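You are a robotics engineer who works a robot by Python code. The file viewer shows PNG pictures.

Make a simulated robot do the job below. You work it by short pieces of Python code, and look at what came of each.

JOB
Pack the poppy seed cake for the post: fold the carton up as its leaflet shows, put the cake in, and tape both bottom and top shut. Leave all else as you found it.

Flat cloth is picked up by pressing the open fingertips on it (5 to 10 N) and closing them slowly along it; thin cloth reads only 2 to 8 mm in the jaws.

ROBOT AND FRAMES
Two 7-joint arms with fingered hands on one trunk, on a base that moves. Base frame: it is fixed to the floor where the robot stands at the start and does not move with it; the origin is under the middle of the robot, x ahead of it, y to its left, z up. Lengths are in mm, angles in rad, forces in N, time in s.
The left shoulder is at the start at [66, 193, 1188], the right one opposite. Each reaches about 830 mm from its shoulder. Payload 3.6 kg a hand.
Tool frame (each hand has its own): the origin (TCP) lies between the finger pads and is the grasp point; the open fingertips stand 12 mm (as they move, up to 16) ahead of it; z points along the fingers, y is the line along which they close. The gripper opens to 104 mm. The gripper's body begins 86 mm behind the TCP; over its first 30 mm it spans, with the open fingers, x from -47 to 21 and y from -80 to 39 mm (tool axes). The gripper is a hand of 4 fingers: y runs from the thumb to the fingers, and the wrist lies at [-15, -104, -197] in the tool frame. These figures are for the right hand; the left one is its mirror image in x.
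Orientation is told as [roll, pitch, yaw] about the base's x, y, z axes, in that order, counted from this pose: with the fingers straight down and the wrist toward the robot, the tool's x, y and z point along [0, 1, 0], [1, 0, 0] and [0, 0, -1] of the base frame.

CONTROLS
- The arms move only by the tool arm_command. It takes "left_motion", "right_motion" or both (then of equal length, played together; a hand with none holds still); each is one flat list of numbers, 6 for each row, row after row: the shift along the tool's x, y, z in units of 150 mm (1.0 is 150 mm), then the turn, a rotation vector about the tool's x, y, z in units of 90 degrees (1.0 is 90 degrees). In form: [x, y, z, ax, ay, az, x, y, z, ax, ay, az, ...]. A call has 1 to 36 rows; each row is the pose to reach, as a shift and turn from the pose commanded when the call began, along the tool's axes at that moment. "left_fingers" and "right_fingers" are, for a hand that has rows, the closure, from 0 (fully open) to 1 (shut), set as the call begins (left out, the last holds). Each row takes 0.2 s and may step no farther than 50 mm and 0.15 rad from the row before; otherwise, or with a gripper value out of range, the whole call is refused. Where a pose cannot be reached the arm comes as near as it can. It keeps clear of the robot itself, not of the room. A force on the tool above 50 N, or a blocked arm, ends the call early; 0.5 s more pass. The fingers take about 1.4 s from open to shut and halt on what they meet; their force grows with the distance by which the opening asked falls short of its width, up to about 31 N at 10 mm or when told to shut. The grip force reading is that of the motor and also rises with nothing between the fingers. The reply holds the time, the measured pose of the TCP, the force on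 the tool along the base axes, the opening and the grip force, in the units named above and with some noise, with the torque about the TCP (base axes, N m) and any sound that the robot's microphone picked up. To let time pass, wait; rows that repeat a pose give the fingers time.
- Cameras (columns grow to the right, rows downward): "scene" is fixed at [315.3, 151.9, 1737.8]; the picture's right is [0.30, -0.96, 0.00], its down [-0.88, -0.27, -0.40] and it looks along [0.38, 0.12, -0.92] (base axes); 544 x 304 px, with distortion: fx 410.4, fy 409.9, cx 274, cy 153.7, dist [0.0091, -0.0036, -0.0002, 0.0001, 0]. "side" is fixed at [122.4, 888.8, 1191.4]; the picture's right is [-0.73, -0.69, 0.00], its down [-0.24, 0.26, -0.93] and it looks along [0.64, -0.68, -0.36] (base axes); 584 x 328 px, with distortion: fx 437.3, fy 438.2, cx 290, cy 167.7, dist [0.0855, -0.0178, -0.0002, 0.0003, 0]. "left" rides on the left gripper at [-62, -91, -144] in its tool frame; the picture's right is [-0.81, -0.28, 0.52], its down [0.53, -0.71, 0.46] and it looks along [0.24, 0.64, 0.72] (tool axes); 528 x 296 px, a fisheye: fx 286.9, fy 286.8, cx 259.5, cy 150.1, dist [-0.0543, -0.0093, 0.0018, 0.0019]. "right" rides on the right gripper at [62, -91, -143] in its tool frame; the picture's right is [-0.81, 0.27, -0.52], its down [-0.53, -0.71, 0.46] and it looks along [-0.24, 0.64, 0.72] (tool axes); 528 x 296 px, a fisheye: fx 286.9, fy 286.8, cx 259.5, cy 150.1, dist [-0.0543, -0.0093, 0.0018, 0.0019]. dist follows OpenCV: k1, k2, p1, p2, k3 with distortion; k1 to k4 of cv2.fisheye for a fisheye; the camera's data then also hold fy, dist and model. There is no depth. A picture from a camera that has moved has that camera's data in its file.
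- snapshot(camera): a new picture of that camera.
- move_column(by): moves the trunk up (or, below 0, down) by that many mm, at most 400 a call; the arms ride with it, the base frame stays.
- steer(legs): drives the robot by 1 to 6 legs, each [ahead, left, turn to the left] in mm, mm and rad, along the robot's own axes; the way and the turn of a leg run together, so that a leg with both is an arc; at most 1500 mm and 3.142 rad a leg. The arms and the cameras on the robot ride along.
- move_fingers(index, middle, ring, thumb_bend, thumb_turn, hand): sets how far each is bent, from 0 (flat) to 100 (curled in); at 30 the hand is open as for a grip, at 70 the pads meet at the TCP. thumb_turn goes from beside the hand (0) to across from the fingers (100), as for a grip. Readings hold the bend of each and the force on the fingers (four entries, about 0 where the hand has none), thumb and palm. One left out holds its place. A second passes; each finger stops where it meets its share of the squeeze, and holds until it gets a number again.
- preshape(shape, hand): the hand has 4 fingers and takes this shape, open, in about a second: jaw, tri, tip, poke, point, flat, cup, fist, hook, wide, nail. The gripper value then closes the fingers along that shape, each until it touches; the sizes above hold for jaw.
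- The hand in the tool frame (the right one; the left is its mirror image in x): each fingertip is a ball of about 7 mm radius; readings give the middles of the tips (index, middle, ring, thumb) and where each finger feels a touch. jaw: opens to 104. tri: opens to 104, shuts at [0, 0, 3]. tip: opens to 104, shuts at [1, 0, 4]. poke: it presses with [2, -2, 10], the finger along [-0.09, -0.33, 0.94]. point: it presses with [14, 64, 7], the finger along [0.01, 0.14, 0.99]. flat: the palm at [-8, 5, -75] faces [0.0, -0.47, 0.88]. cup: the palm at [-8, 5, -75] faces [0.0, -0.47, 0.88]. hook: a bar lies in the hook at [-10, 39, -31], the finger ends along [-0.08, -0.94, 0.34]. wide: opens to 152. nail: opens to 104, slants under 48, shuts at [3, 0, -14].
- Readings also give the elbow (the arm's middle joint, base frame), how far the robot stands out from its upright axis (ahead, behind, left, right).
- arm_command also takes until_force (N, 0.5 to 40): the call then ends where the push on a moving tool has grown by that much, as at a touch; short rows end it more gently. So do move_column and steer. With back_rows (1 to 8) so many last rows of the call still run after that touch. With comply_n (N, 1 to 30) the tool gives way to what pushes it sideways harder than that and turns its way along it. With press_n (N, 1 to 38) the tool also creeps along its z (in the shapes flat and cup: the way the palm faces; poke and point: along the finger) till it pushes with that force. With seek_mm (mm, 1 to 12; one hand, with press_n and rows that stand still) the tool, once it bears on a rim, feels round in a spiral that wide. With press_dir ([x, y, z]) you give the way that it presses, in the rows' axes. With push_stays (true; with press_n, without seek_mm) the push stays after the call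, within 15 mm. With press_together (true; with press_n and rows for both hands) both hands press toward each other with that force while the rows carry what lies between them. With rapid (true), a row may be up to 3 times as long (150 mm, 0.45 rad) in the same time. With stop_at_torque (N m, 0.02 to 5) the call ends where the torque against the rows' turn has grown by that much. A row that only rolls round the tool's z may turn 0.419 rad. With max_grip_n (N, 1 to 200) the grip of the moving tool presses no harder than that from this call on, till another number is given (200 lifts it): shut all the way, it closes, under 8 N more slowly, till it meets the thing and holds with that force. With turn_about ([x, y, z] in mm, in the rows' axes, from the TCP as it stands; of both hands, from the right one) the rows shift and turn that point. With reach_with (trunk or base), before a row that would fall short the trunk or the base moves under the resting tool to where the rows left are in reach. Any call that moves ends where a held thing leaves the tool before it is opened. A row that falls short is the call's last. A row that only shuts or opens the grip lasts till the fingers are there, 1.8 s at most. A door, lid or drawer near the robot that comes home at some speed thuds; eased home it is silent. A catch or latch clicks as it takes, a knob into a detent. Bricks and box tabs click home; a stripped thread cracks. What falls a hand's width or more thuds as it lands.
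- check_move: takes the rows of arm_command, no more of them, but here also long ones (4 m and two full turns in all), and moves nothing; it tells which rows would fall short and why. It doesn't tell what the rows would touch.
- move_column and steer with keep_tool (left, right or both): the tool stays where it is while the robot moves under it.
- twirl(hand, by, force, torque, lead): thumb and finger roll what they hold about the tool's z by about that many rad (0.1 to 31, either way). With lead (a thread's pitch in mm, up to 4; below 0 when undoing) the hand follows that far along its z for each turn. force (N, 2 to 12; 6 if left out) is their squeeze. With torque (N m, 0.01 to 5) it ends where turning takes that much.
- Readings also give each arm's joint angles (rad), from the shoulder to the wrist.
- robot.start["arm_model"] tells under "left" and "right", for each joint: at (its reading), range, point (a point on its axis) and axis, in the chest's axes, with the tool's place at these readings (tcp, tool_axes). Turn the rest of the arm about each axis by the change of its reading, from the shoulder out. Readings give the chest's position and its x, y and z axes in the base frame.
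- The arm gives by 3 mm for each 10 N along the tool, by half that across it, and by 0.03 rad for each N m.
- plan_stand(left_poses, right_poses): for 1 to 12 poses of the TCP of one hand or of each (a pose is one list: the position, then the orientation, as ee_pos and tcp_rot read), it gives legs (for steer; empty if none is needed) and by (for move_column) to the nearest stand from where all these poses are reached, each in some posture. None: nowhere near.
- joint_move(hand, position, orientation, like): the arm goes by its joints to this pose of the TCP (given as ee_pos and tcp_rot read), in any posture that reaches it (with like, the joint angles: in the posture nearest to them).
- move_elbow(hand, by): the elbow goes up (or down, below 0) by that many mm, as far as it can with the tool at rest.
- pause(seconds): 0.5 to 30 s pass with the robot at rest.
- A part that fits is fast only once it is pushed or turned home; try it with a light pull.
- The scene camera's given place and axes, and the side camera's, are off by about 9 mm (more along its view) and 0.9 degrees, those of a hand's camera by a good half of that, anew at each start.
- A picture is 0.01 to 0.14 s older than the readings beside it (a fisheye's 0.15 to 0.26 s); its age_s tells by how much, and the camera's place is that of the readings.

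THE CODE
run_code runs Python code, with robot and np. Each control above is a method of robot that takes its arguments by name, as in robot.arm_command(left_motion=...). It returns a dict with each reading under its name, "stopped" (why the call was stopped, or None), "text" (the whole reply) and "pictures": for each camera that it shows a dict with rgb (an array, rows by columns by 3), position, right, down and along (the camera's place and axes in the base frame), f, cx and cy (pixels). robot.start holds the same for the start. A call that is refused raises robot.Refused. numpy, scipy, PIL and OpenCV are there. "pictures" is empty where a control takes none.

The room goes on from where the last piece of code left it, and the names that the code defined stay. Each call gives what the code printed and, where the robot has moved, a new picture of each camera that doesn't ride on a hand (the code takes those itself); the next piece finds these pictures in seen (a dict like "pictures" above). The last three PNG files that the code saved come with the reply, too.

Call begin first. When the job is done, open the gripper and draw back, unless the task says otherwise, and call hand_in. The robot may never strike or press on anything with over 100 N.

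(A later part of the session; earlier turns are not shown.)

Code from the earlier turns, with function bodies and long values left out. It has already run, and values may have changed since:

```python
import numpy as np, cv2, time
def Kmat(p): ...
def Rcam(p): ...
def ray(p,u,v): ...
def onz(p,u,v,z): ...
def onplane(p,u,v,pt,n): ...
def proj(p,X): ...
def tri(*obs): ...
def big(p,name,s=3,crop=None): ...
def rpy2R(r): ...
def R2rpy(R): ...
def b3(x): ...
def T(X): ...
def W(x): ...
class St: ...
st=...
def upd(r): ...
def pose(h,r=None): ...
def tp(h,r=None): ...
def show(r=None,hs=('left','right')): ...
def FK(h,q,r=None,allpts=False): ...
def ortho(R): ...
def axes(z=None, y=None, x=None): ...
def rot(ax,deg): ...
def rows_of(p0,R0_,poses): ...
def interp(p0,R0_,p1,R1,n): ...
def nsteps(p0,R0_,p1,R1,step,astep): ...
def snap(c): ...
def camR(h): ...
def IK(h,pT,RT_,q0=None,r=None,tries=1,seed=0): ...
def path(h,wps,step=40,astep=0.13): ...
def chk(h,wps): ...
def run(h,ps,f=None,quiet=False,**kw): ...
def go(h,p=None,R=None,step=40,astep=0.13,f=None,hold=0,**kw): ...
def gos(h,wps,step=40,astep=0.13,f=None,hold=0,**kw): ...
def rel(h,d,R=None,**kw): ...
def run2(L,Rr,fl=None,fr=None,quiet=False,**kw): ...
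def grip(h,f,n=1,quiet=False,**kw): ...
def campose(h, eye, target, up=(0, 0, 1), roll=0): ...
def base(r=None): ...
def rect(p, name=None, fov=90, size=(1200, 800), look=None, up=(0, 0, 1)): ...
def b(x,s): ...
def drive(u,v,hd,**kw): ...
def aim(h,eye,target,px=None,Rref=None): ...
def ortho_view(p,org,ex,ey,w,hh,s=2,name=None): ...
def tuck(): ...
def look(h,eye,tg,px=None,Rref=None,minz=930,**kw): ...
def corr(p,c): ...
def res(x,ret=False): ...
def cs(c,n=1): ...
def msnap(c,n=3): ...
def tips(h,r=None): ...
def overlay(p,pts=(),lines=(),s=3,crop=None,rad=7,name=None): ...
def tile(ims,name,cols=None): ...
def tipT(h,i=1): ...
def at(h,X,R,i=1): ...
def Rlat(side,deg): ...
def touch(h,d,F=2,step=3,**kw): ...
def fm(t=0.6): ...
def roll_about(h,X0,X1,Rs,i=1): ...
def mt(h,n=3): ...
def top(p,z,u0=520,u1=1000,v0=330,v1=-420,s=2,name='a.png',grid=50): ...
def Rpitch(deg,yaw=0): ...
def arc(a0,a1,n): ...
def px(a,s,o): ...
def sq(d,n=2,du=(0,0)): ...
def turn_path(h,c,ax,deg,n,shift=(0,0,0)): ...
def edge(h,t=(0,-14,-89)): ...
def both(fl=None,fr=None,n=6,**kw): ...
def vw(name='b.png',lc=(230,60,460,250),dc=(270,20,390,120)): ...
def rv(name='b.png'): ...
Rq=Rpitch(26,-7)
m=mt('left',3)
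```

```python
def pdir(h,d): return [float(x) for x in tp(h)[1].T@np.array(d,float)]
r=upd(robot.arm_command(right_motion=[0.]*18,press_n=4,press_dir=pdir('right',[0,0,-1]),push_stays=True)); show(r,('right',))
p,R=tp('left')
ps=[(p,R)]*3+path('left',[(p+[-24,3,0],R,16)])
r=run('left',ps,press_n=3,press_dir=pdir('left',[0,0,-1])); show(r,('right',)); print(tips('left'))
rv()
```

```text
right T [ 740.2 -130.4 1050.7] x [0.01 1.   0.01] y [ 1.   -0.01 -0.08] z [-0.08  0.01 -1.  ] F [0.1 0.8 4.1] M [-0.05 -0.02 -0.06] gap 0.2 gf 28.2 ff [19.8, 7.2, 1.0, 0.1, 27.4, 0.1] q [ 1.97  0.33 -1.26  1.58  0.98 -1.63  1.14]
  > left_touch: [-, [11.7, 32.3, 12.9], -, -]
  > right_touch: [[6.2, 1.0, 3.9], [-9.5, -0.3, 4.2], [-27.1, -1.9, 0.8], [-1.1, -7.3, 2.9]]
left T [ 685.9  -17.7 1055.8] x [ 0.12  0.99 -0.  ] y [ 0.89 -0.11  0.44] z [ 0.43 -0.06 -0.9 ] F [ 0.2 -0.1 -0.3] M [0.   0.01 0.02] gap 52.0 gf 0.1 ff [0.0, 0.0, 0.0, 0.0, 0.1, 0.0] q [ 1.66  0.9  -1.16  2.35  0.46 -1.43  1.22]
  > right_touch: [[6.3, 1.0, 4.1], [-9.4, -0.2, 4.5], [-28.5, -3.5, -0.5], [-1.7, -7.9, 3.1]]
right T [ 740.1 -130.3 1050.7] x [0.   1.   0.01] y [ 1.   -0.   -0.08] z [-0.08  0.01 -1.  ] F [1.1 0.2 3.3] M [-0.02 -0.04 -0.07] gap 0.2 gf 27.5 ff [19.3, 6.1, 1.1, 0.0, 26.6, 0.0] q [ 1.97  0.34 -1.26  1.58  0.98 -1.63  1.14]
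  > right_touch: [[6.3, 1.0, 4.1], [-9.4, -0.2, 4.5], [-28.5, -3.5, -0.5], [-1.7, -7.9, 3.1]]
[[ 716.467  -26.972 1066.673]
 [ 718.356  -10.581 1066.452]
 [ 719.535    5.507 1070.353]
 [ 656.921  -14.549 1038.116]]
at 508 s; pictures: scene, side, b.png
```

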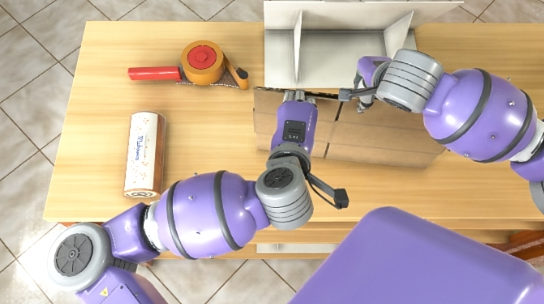

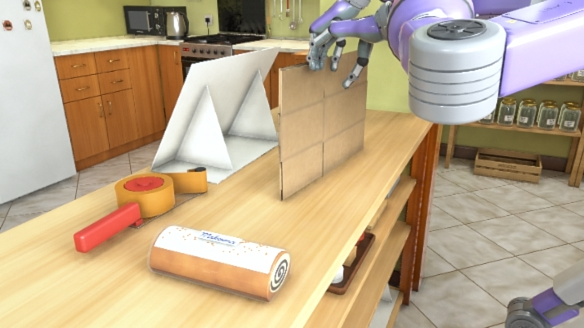

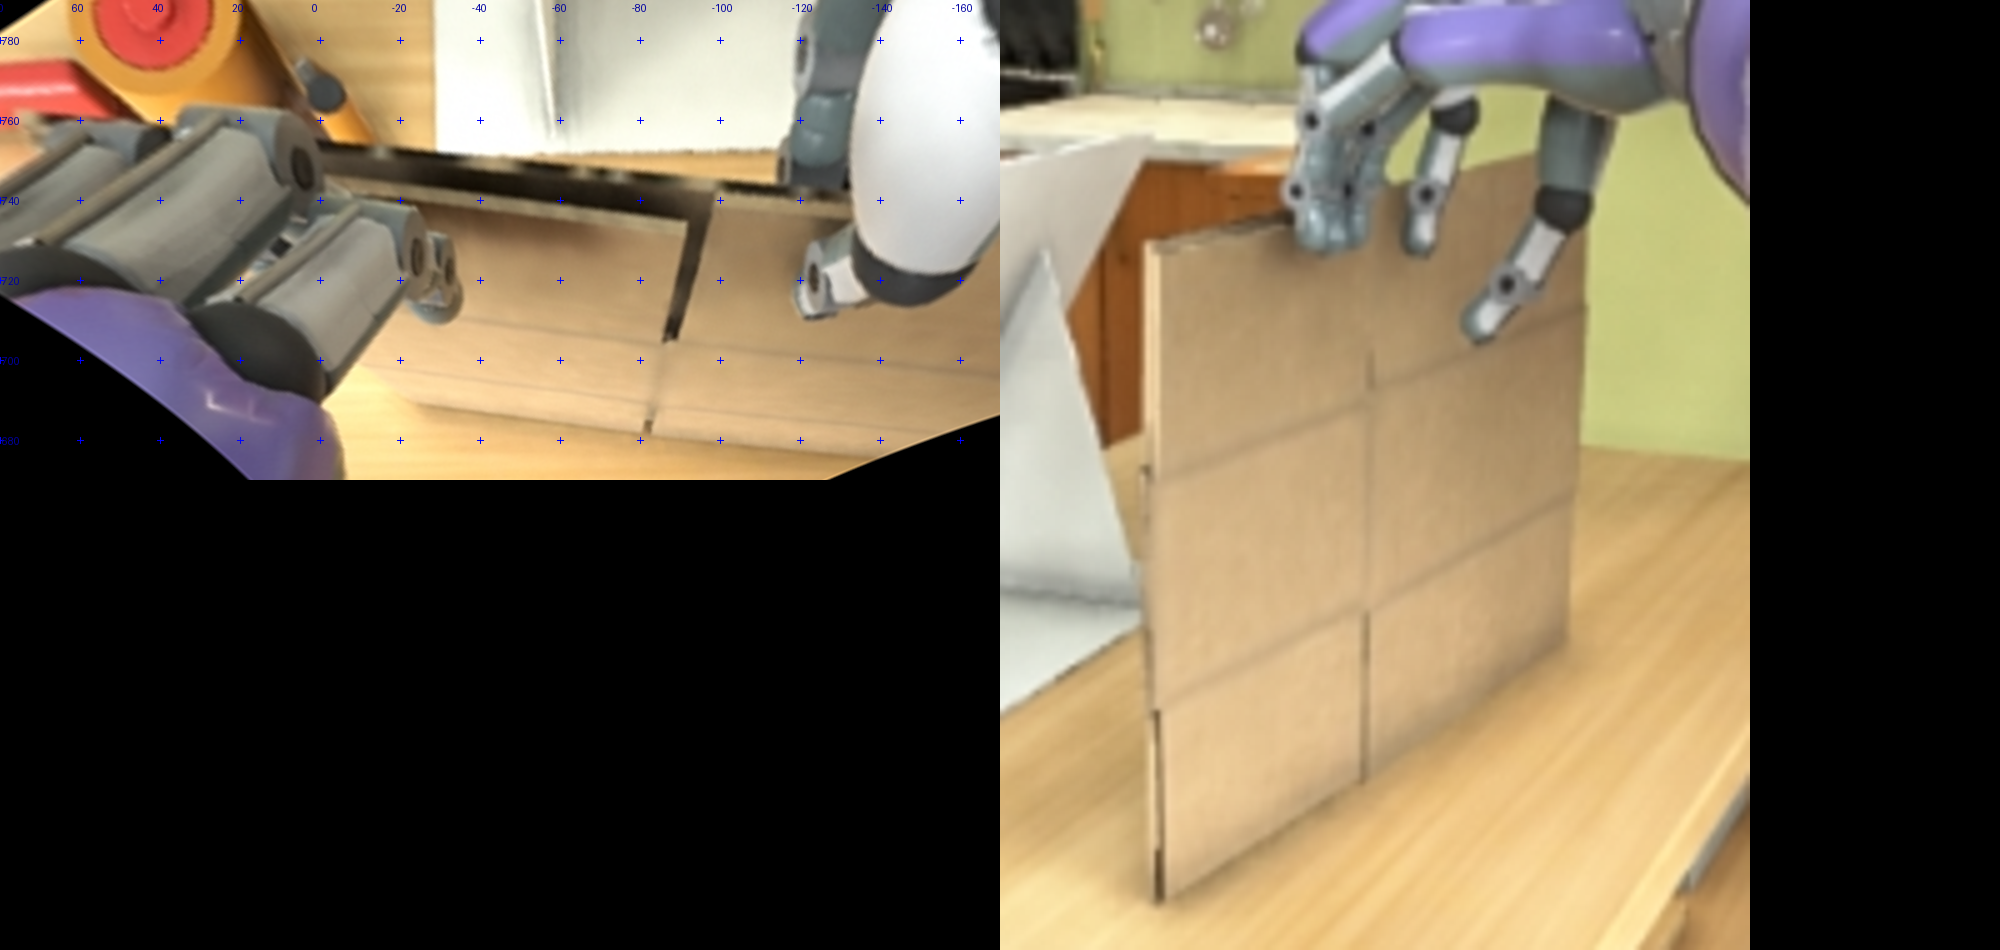

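```python
rel('left',[-10,50,50],quiet=True)
drive(215,-130,0,keep_tool='both')
grip('right',0.8,n=4,quiet=True); print(st.r['right_finger_gap'])
Rr=Rpitch(-4)
print(chk('right',[([738,-135,999],Rr),([738,-135,999],Rpitch(-35))]))
r=go('right',[738,-135,999],Rr,step=5,until_force=4)
grip('right',1,n=5,max_grip_n=20)
rv()
```

```text
base (array([ 191.87 , -127.636]), 0.0032999999999999696) None
21.3
['every row is in reach']
right T [ 737.  -135.   998.5] x [-0.01  1.   -0.  ] y [ 1.    0.01 -0.07] z [-0.07 -0.   -1.  ] F [-0.6  0.2 -0.2] M [0.03 0.   0.01] gap 21.3 gf 0.1 ff [0.0, 0.0, 0.1, 0.0, 0.0, 0.1] q [ 1.86  0.4  -1.31  1.77  0.89 -1.63  1.25]
right T [ 737.  -134.5  998.8] x [-0.01  1.    0.  ] y [ 1.    0.01 -0.07] z [-0.07 -0.   -1.  ] F [ 0.8 -0.1  0.4] M [ 0.04 -0.05  0.  ] gap 5.0 gf 19.6 ff [13.4, 3.8, 2.2, 0.0, 19.1, 0.0] q [ 1.86  0.4  -1.3   1.77  0.89 -1.63  1.25]
  > right_touch: [[5.2, 6.4, 4.9], [-9.6, 2.8, 2.5], [-26.0, 0.7, -0.1], [-0.2, -8.0, 2.7]]
at 516 s; pictures: scene, side, b.png
```

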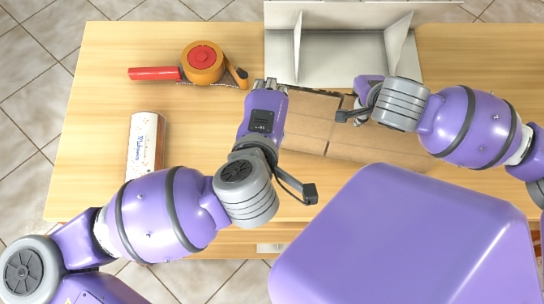

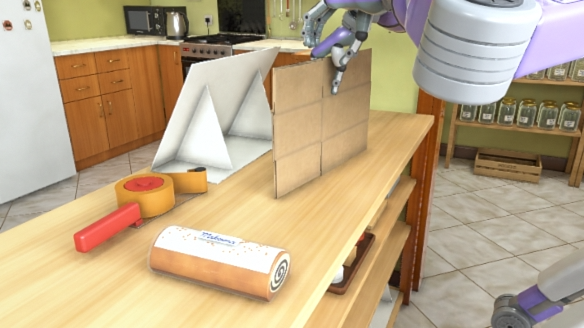

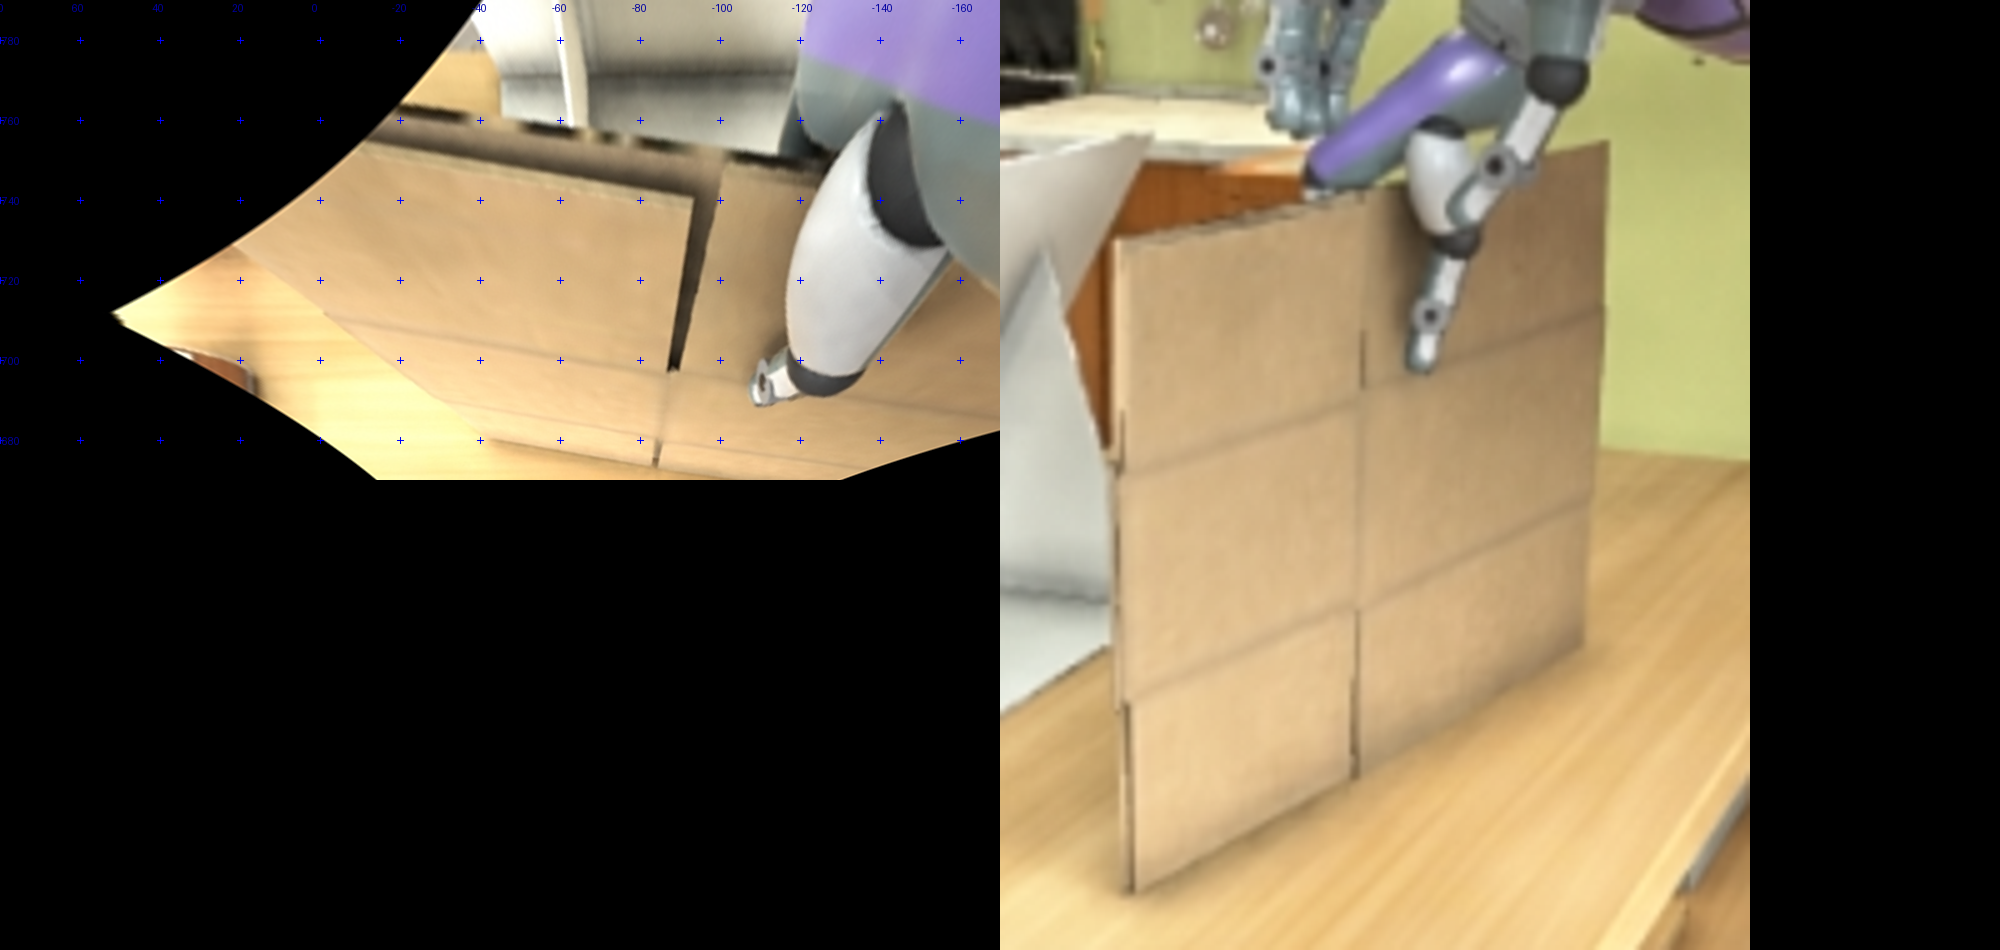

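```python
p,R=tp('right'); ax=rot([0,0,1],-10)@np.array([0,1,0.])
ps=[(p,R)]*3+turn_path('right',p+[0,0,-6],ax,32,12)
r=run('right',ps,press_n=3,press_dir=pdir('right',[0,0,-1]),push_stays=True)
Rx,Dx=rv(); overlay(Rx,s=2.5,name='a.png')
```

```text
right T [ 738.2 -134.9  988.5] x [0.02 1.   0.1 ] y [ 0.82  0.04 -0.58] z [-0.58  0.09 -0.81] F [-0.6  0.5 -0.1] M [ 0.   -0.03 -0.04] gap 4.5 gf 19.7 ff [13.1, 3.3, 3.5, 0.1, 19.2, 0.0] q [ 1.86  0.24 -1.17  1.19  1.31 -1.74  0.91]
  > right_touch: [[7.5, 4.9, 4.7], [-10.1, 3.7, 4.2], [-25.9, 2.1, 0.4], [0.0, -8.1, 3.3]]
at 520 s; pictures: scene, side, b.png, a.png
```

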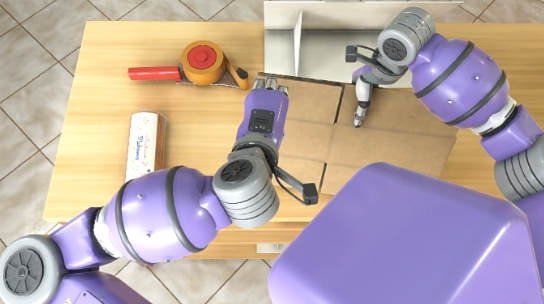

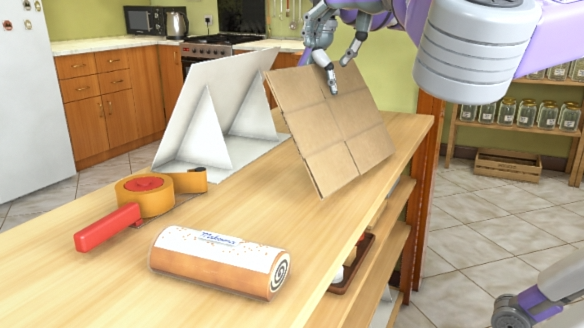

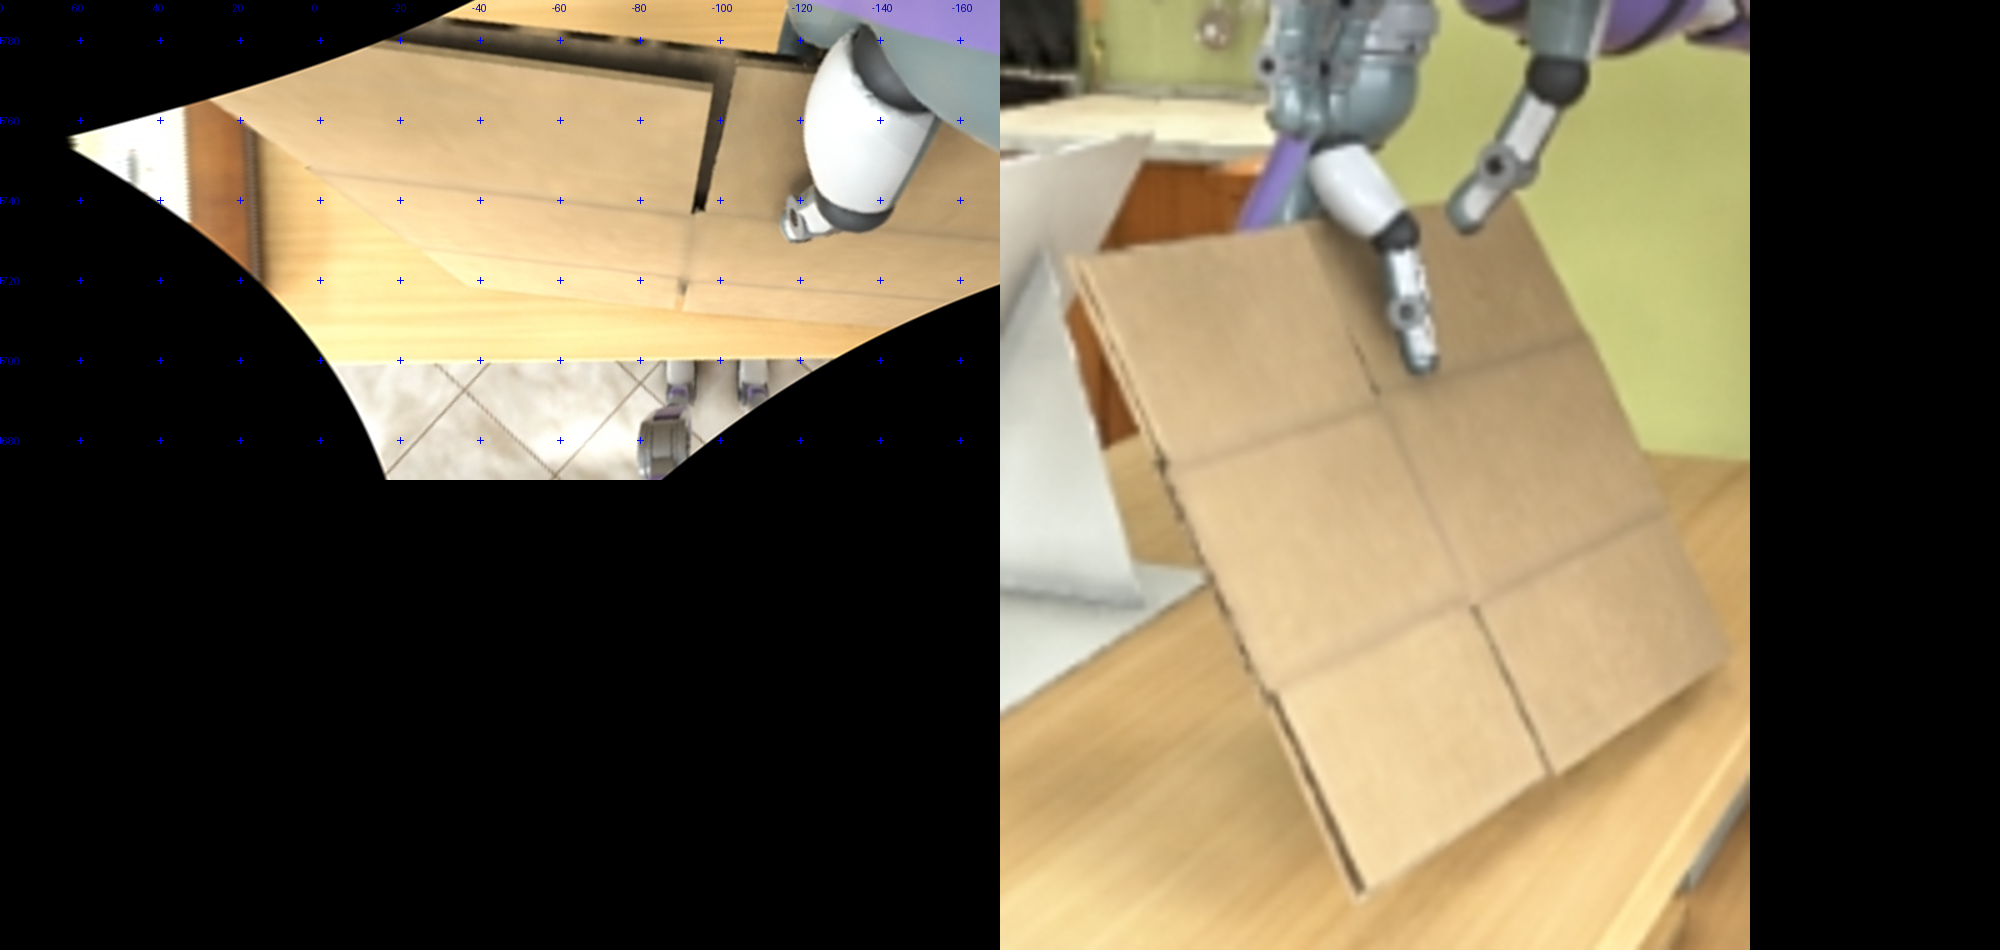

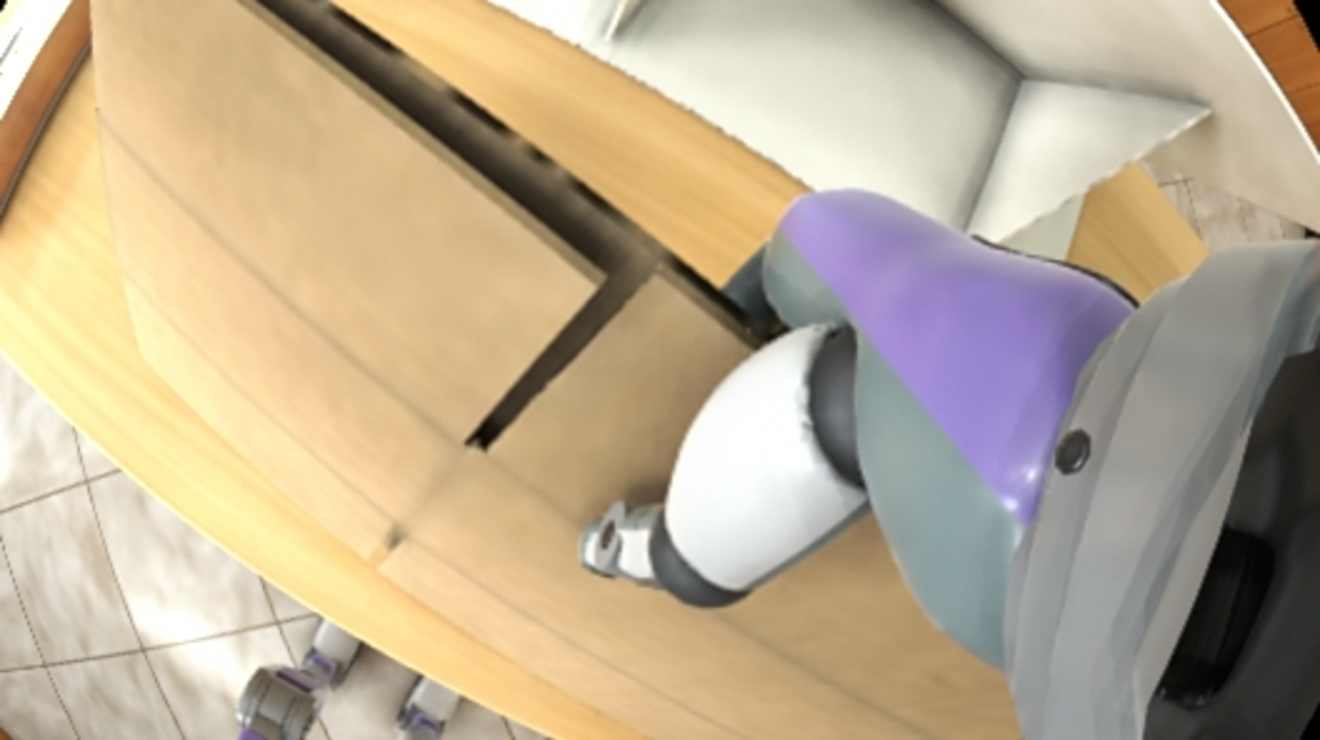

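```python
go('left',[620,150,1100],Rpitch(35),quiet=True)
rel('right',[0,0,35],quiet=True)
w=[([720,-150,1030],Rpitch(0,5)),([690,-150,1000],Rpitch(52,8))]
print(chk('right',w)); gos('right',w[:1],astep=0.08,quiet=True)
drive(90,-130,0,keep_tool='right')
gos('right',w[1:],astep=0.08)
grip('right',1,max_grip_n=28,quiet=True)
Sx=cs('scene'); Dx=cs('side'); tile([overlay(Sx,s=3,crop=(200,30,544,250)),overlay(Dx,s=3,crop=(200,20,500,250))],'b.png',2)
```

```text
['every row is in reach']
base (array([  91.35 , -129.125]), -0.0027000000000000357) None
right T [ 690.1 -150.  1000.6] x [-0.14  0.99  0.  ] y [0.61 0.09 0.79] z [ 0.78  0.12 -0.62] F [ 0.4  0.3 -1.5] M [0.03 0.04 0.  ] gap 5.5 gf 20.3 ff [13.1, 2.7, 3.0, 0.0, 19.8, 0.0] q [ 1.5   0.6  -1.46  2.   -0.45 -1.23  1.56]
  > right_touch: [[4.0, 4.9, 3.7], [-9.7, 3.5, 4.2], [-27.4, 1.6, 0.0], [-0.7, -7.7, 3.8]]
at 530 s; pictures: scene, side
```

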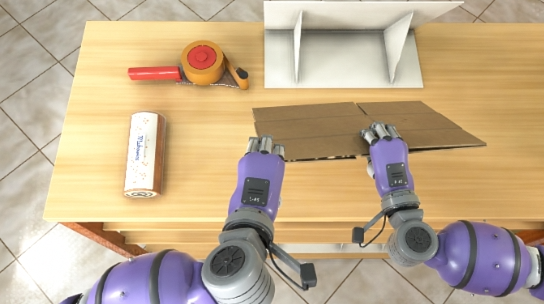

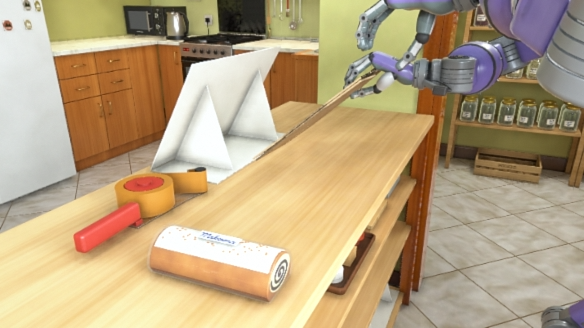

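```python
def fmm(h,t=0.8):
    r=upd(robot.pause(seconds=t)); return T(r[h+'_force']).round(1),T(r[h+'_moment']).round(2),r[h+'_finger forces']
go('right',[680,-150,900],Rpitch(52,6),step=10); print(fmm('right'))
for a in (42,32,22,12):
    r=go('right',[680,-150,900],Rpitch(a,5),astep=0.05,quiet=True); print(a,fmm('right'),r['stopped'])
Sx=cs('scene'); Dx=cs('side');Rx=cs('right'); tile([overlay(Rx,s=1.8),overlay(Dx,s=4,crop=(230,50,460,230))],'b.png',2)
```

```text
right T [ 680.3 -151.6  899.8] x [-0.1   0.99  0.  ] y [0.6  0.06 0.79] z [ 0.79  0.08 -0.61] F [-0.1 -0.1  1.8] M [-0.06 -0.33 -0.06] gap 3.8 gf 28.0 ff [17.8, 6.4, 5.0, 0.0, 27.6, 0.1] q [ 1.34  0.52 -1.56  1.8  -0.72 -1.24  1.76]
  > right_touch: [[6.2, 4.1, 5.1], [-11.2, 3.9, 4.0], [-28.1, 3.2, -1.0], [-1.0, -8.9, 2.5]]
(array([-0.3,  0.3,  0.8]), array([-0.03, -0.28, -0.04]), [18.0, 6.3, 4.3, 0.1, 27.5, 0.0])
42 (array([-0.1,  0. ,  3.1]), array([ 0.03, -0.78,  0.06]), [21.9, 7.8, 4.4, 0.1, 29.5, 0.0]) None
32 (array([ 1. , -0.2,  4.6]), array([-0.05, -1.01,  0.03]), [23.8, 8.6, 4.0, 0.1, 31.9, 0.0]) None
22 (array([0.1, 0.8, 6.6]), array([ 0.1 , -1.12,  0.13]), [24.3, 9.1, 3.3, 0.1, 32.7, 0.0]) None
12 (array([1.8, 1.5, 3.2]), array([ 0.1 , -1.02,  0.1 ]), [22.5, 11.8, 2.8, 0.0, 30.6, 0.1]) None
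at 541 s; pictures: scene, side, b.png
```

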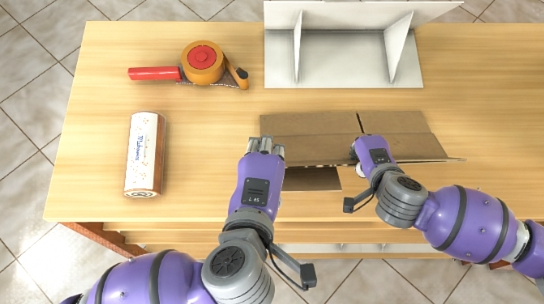

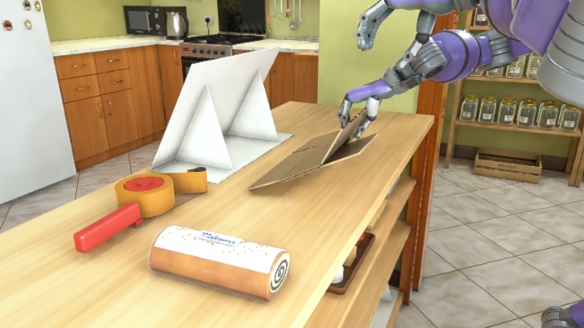

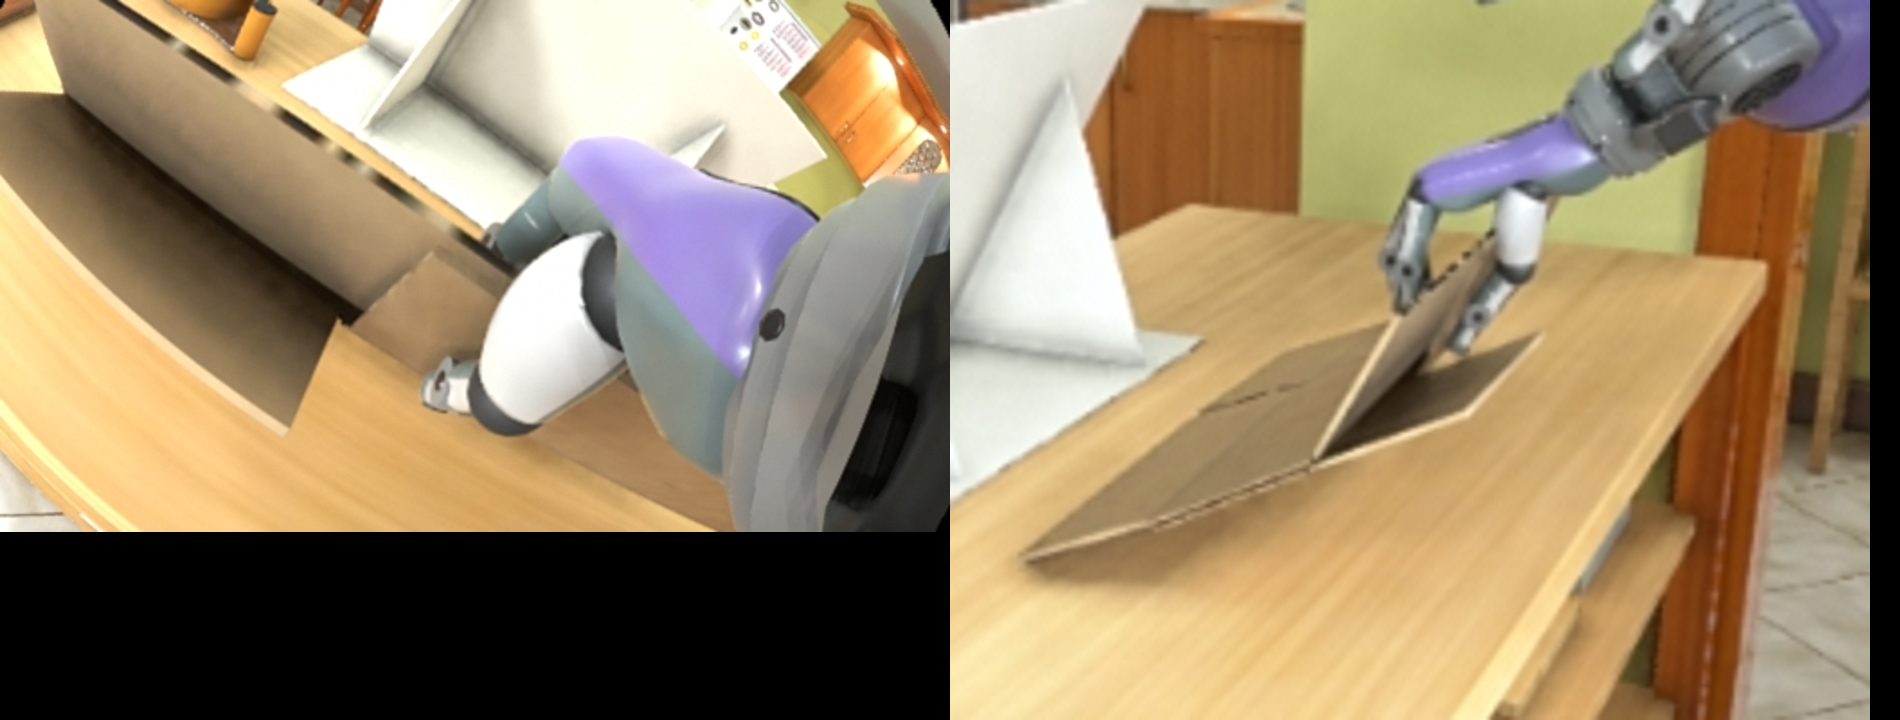

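```python
r=go('right',[690,-150,1015],Rpitch(12,5),step=10); print(fmm('right'))
Sx=cs('scene'); Dx=cs('side');Rx=cs('right'); tile([overlay(Rx,s=1.8),overlay(Dx,s=4,crop=(230,20,460,230))],'b.png',2)
```

```text
right T [ 691.5 -150.6 1010.7] x [-0.08  1.   -0.01] y [0.98 0.08 0.18] z [ 0.18  0.01 -0.98] F [-0.8 -1.  -1.2] M [-0.02  0.06 -0.01] gap 3.9 gf 28.6 ff [18.2, 4.2, 2.5, 0.0, 26.3, 0.0] q [ 1.78  0.44 -1.26  1.76  0.64 -1.46  1.12]
  > right_touch: [[7.7, 4.8, 5.8], [-10.3, 5.5, 4.2], [-27.9, 3.6, 0.1], [-0.2, -6.9, 1.9]]
(array([-0.7, -0.5, -1.4]), array([-0.01,  0.04, -0.01]), [18.4, 4.1, 2.7, 0.0, 26.1, 0.0])
at 544 s; pictures: scene, side, b.png
```

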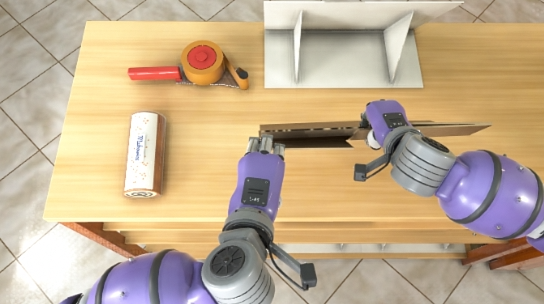

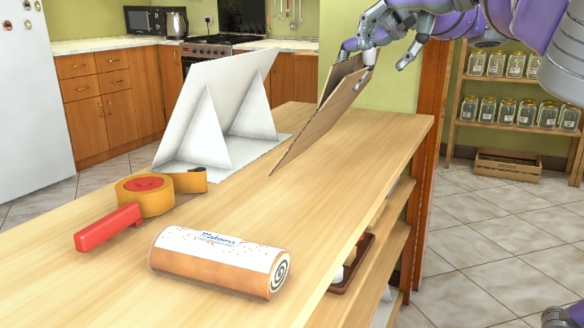

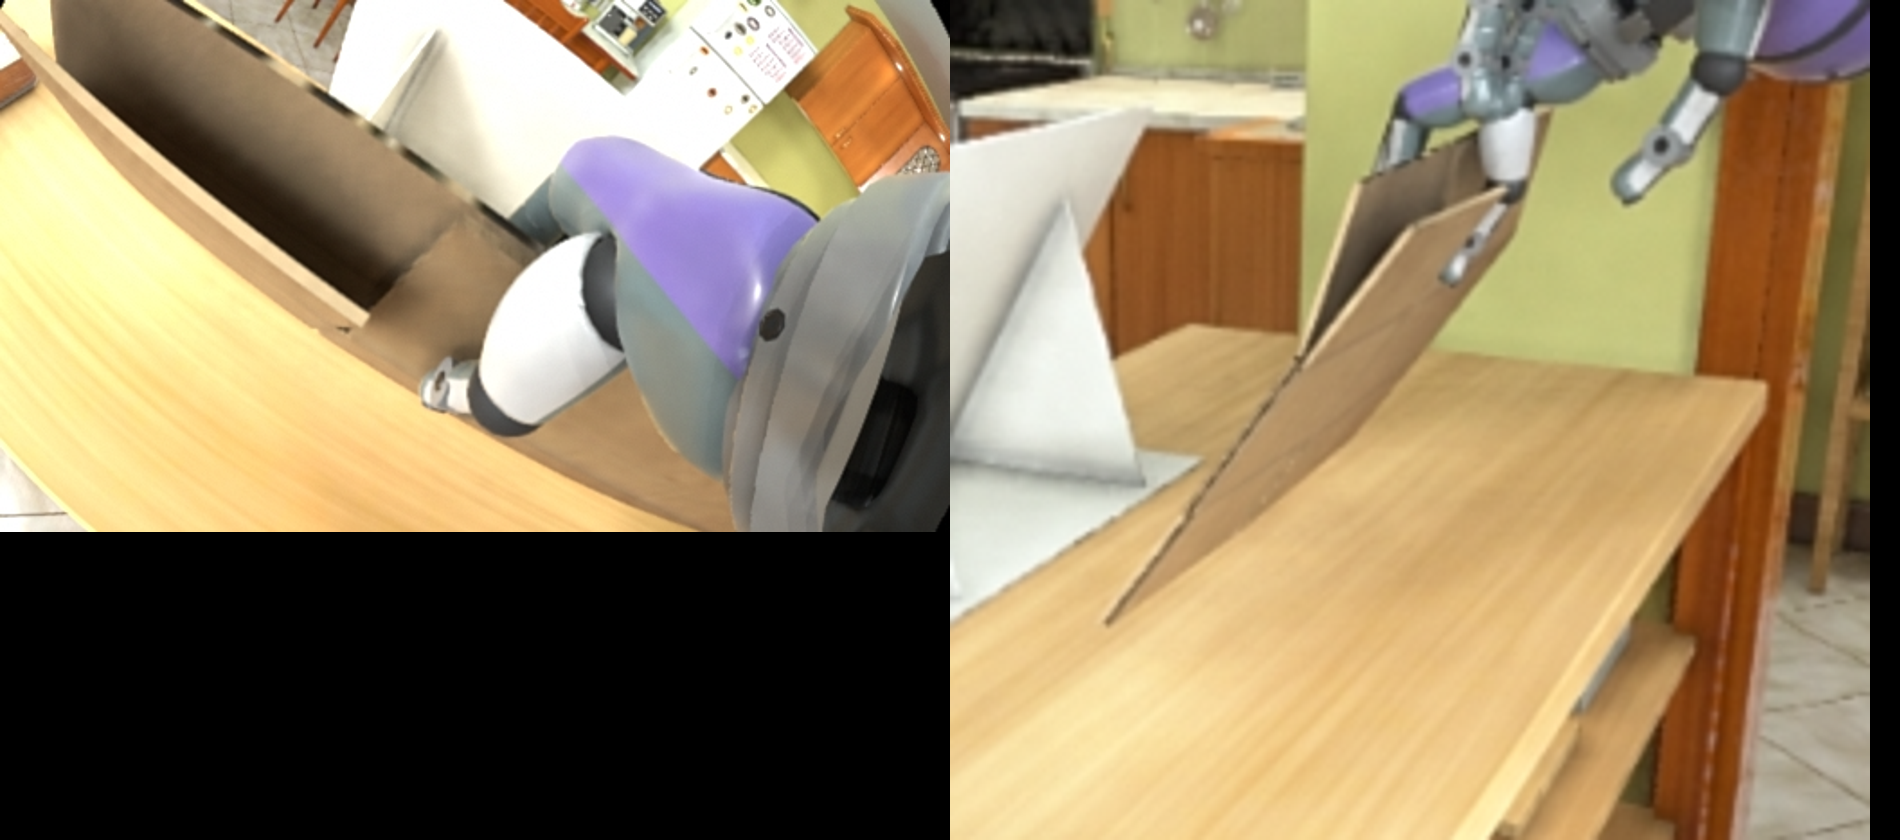

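```python
go('left',[620,130,1140],Rpitch(35),quiet=True)
go('right',[725,-150,1025],Rpitch(0,5),astep=0.06,quiet=True)
drive(185,-130,0,keep_tool='both')
go('right',[738,-150,1018],Rpitch(-17,5),astep=0.06,quiet=True); robot.pause(seconds=1)
Sx=cs('scene'); Dx=cs('side');Rx=cs('right'); tile([overlay(Rx,s=1.8),overlay(Dx,s=4,crop=(230,20,460,230),lines=[([738,60,800],[738,60,1070])])],'b.png',2)
```

```text
base (array([ 126.985, -129.984]), -0.0037000000000000366) None
at 551 s; pictures: scene, side, b.png
```

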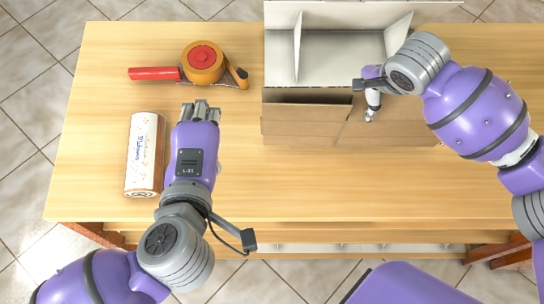

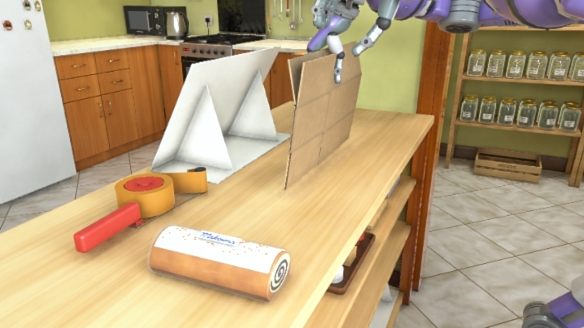

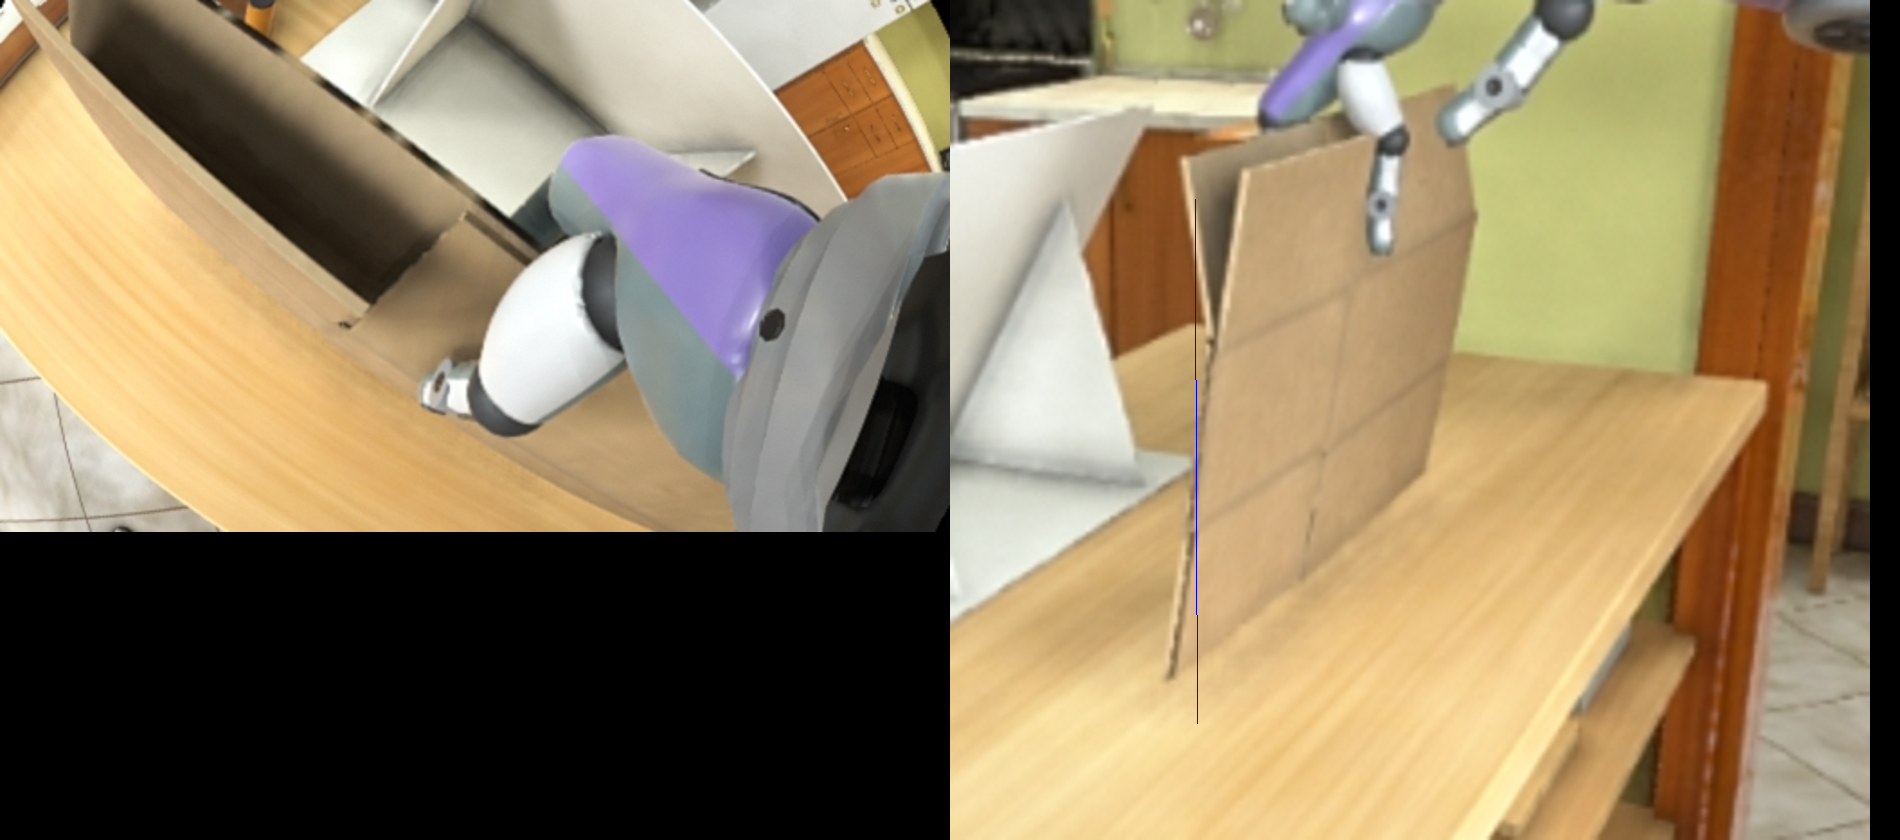

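```python
go('right',[738,-150,1010],Rpitch(-23,5),astep=0.06,quiet=True)
r=touch('right',[0,0,-25],2.5,1.5); print(fmm('right'))
Sx=cs('scene',2); Dx=cs('side',2); tile([overlay(Sx,s=5,crop=(240,60,440,180)),overlay(Dx,s=4,crop=(230,20,460,230))],'b.png',2)
```

```text
right T [ 737.7 -148.8 1000.1] x [-0.09  1.   -0.  ] y [ 0.92  0.08 -0.39] z [-0.39 -0.04 -0.92] F [-0.2 -0.4  0.5] M [ 0.04 -0.   -0.01] gap 2.9 gf 27.4 ff [17.5, 5.1, 3.7, 0.1, 26.9, 0.0] q [ 1.92  0.17 -1.19  1.03  1.12 -1.62  0.69]
STOPPED: stopped in row 8 (right hand): the force on the tool changed by as much as was asked; the commanded pose now lies on the row's line, as far along as the tool got
  > right_touch: [[6.1, 4.2, 4.8], [-11.1, 3.5, 4.7], [-27.5, 1.3, 0.6], [-1.2, -8.0, 3.0]]
(array([ 0.7, -0. ,  0.3]), array([ 0.07,  0.01, -0.01]), [17.9, 5.2, 2.8, 0.0, 26.1, 0.0])
at 555 s; pictures: scene, side, b.png
```

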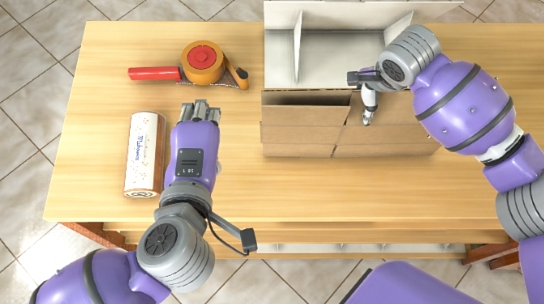

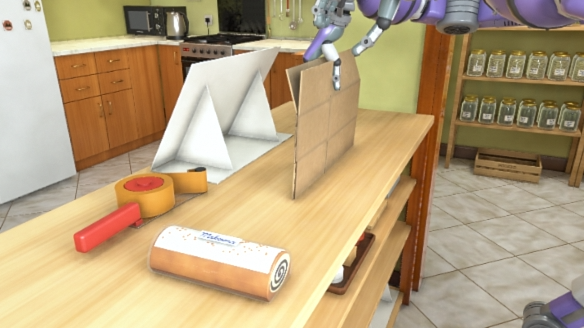

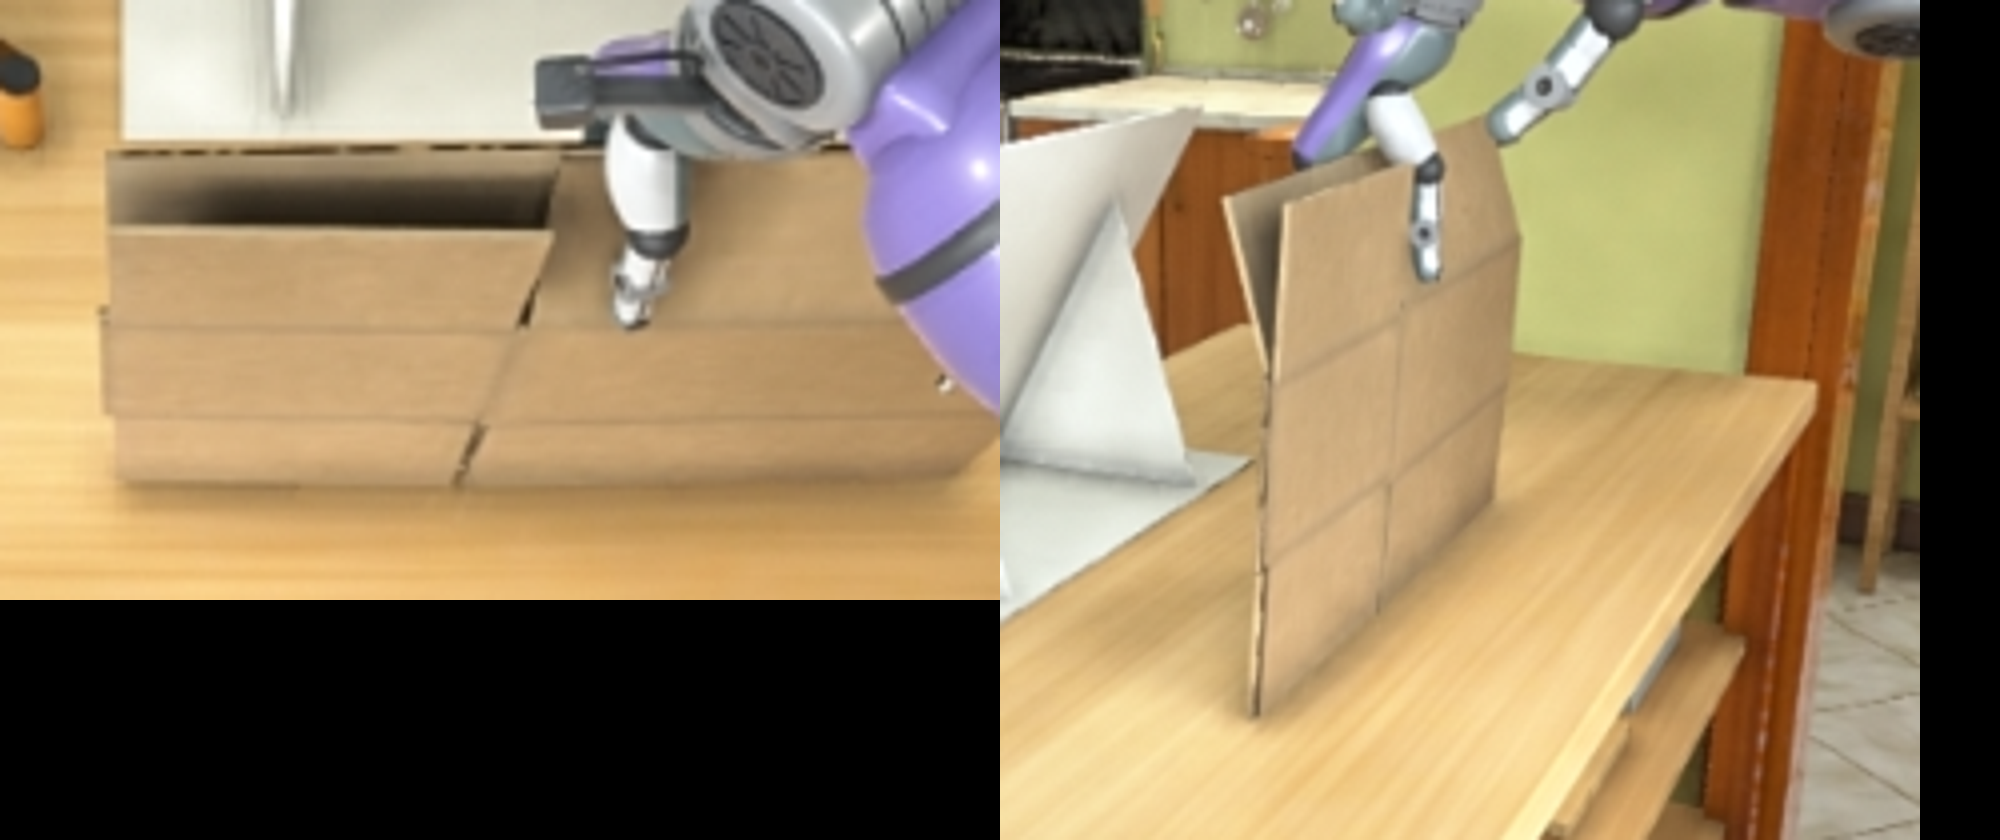

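```python
for k,(a,b_) in {'nsTL':((108,228),(287,205)),'flTL':((107,152),(228,198)),'crL':((101,320),(268,375)),'BL':((118,482),(256,716))}.items():
    X,e=tri((Sx,*px(a,5,(240,60))),(Dx,*px(b_,4,(230,20)))); print(k,T(X),e)
print(T(onz(Sx,*px((553,232),5,(240,60)),1068)),T(onz(Sx,*px((560,152),5,(240,60)),1066)))
grip('left',0.68,n=5,quiet=True); print(st.r['left_fingertips'])
```

```text
nsTL [ 720.097   55.01  1068.276] [1.2, 1.2]
flTL [ 750.791   55.748 1069.963] [1.7, 1.7]
crL [725.902  59.384 987.307] [0.7, 0.7]
BL [733.892  54.214 801.895] [1.8, 1.8]
[ 722.436 -107.818 1068.   ] [ 757.927 -113.166 1066.   ]
[[-6.1, 22.7, 3.7], [11.2, 24.4, 4.2], [27.0, 25.4, 0.2], [0.4, -24.2, 2.6]]
at 556 s; pictures: scene, side
```

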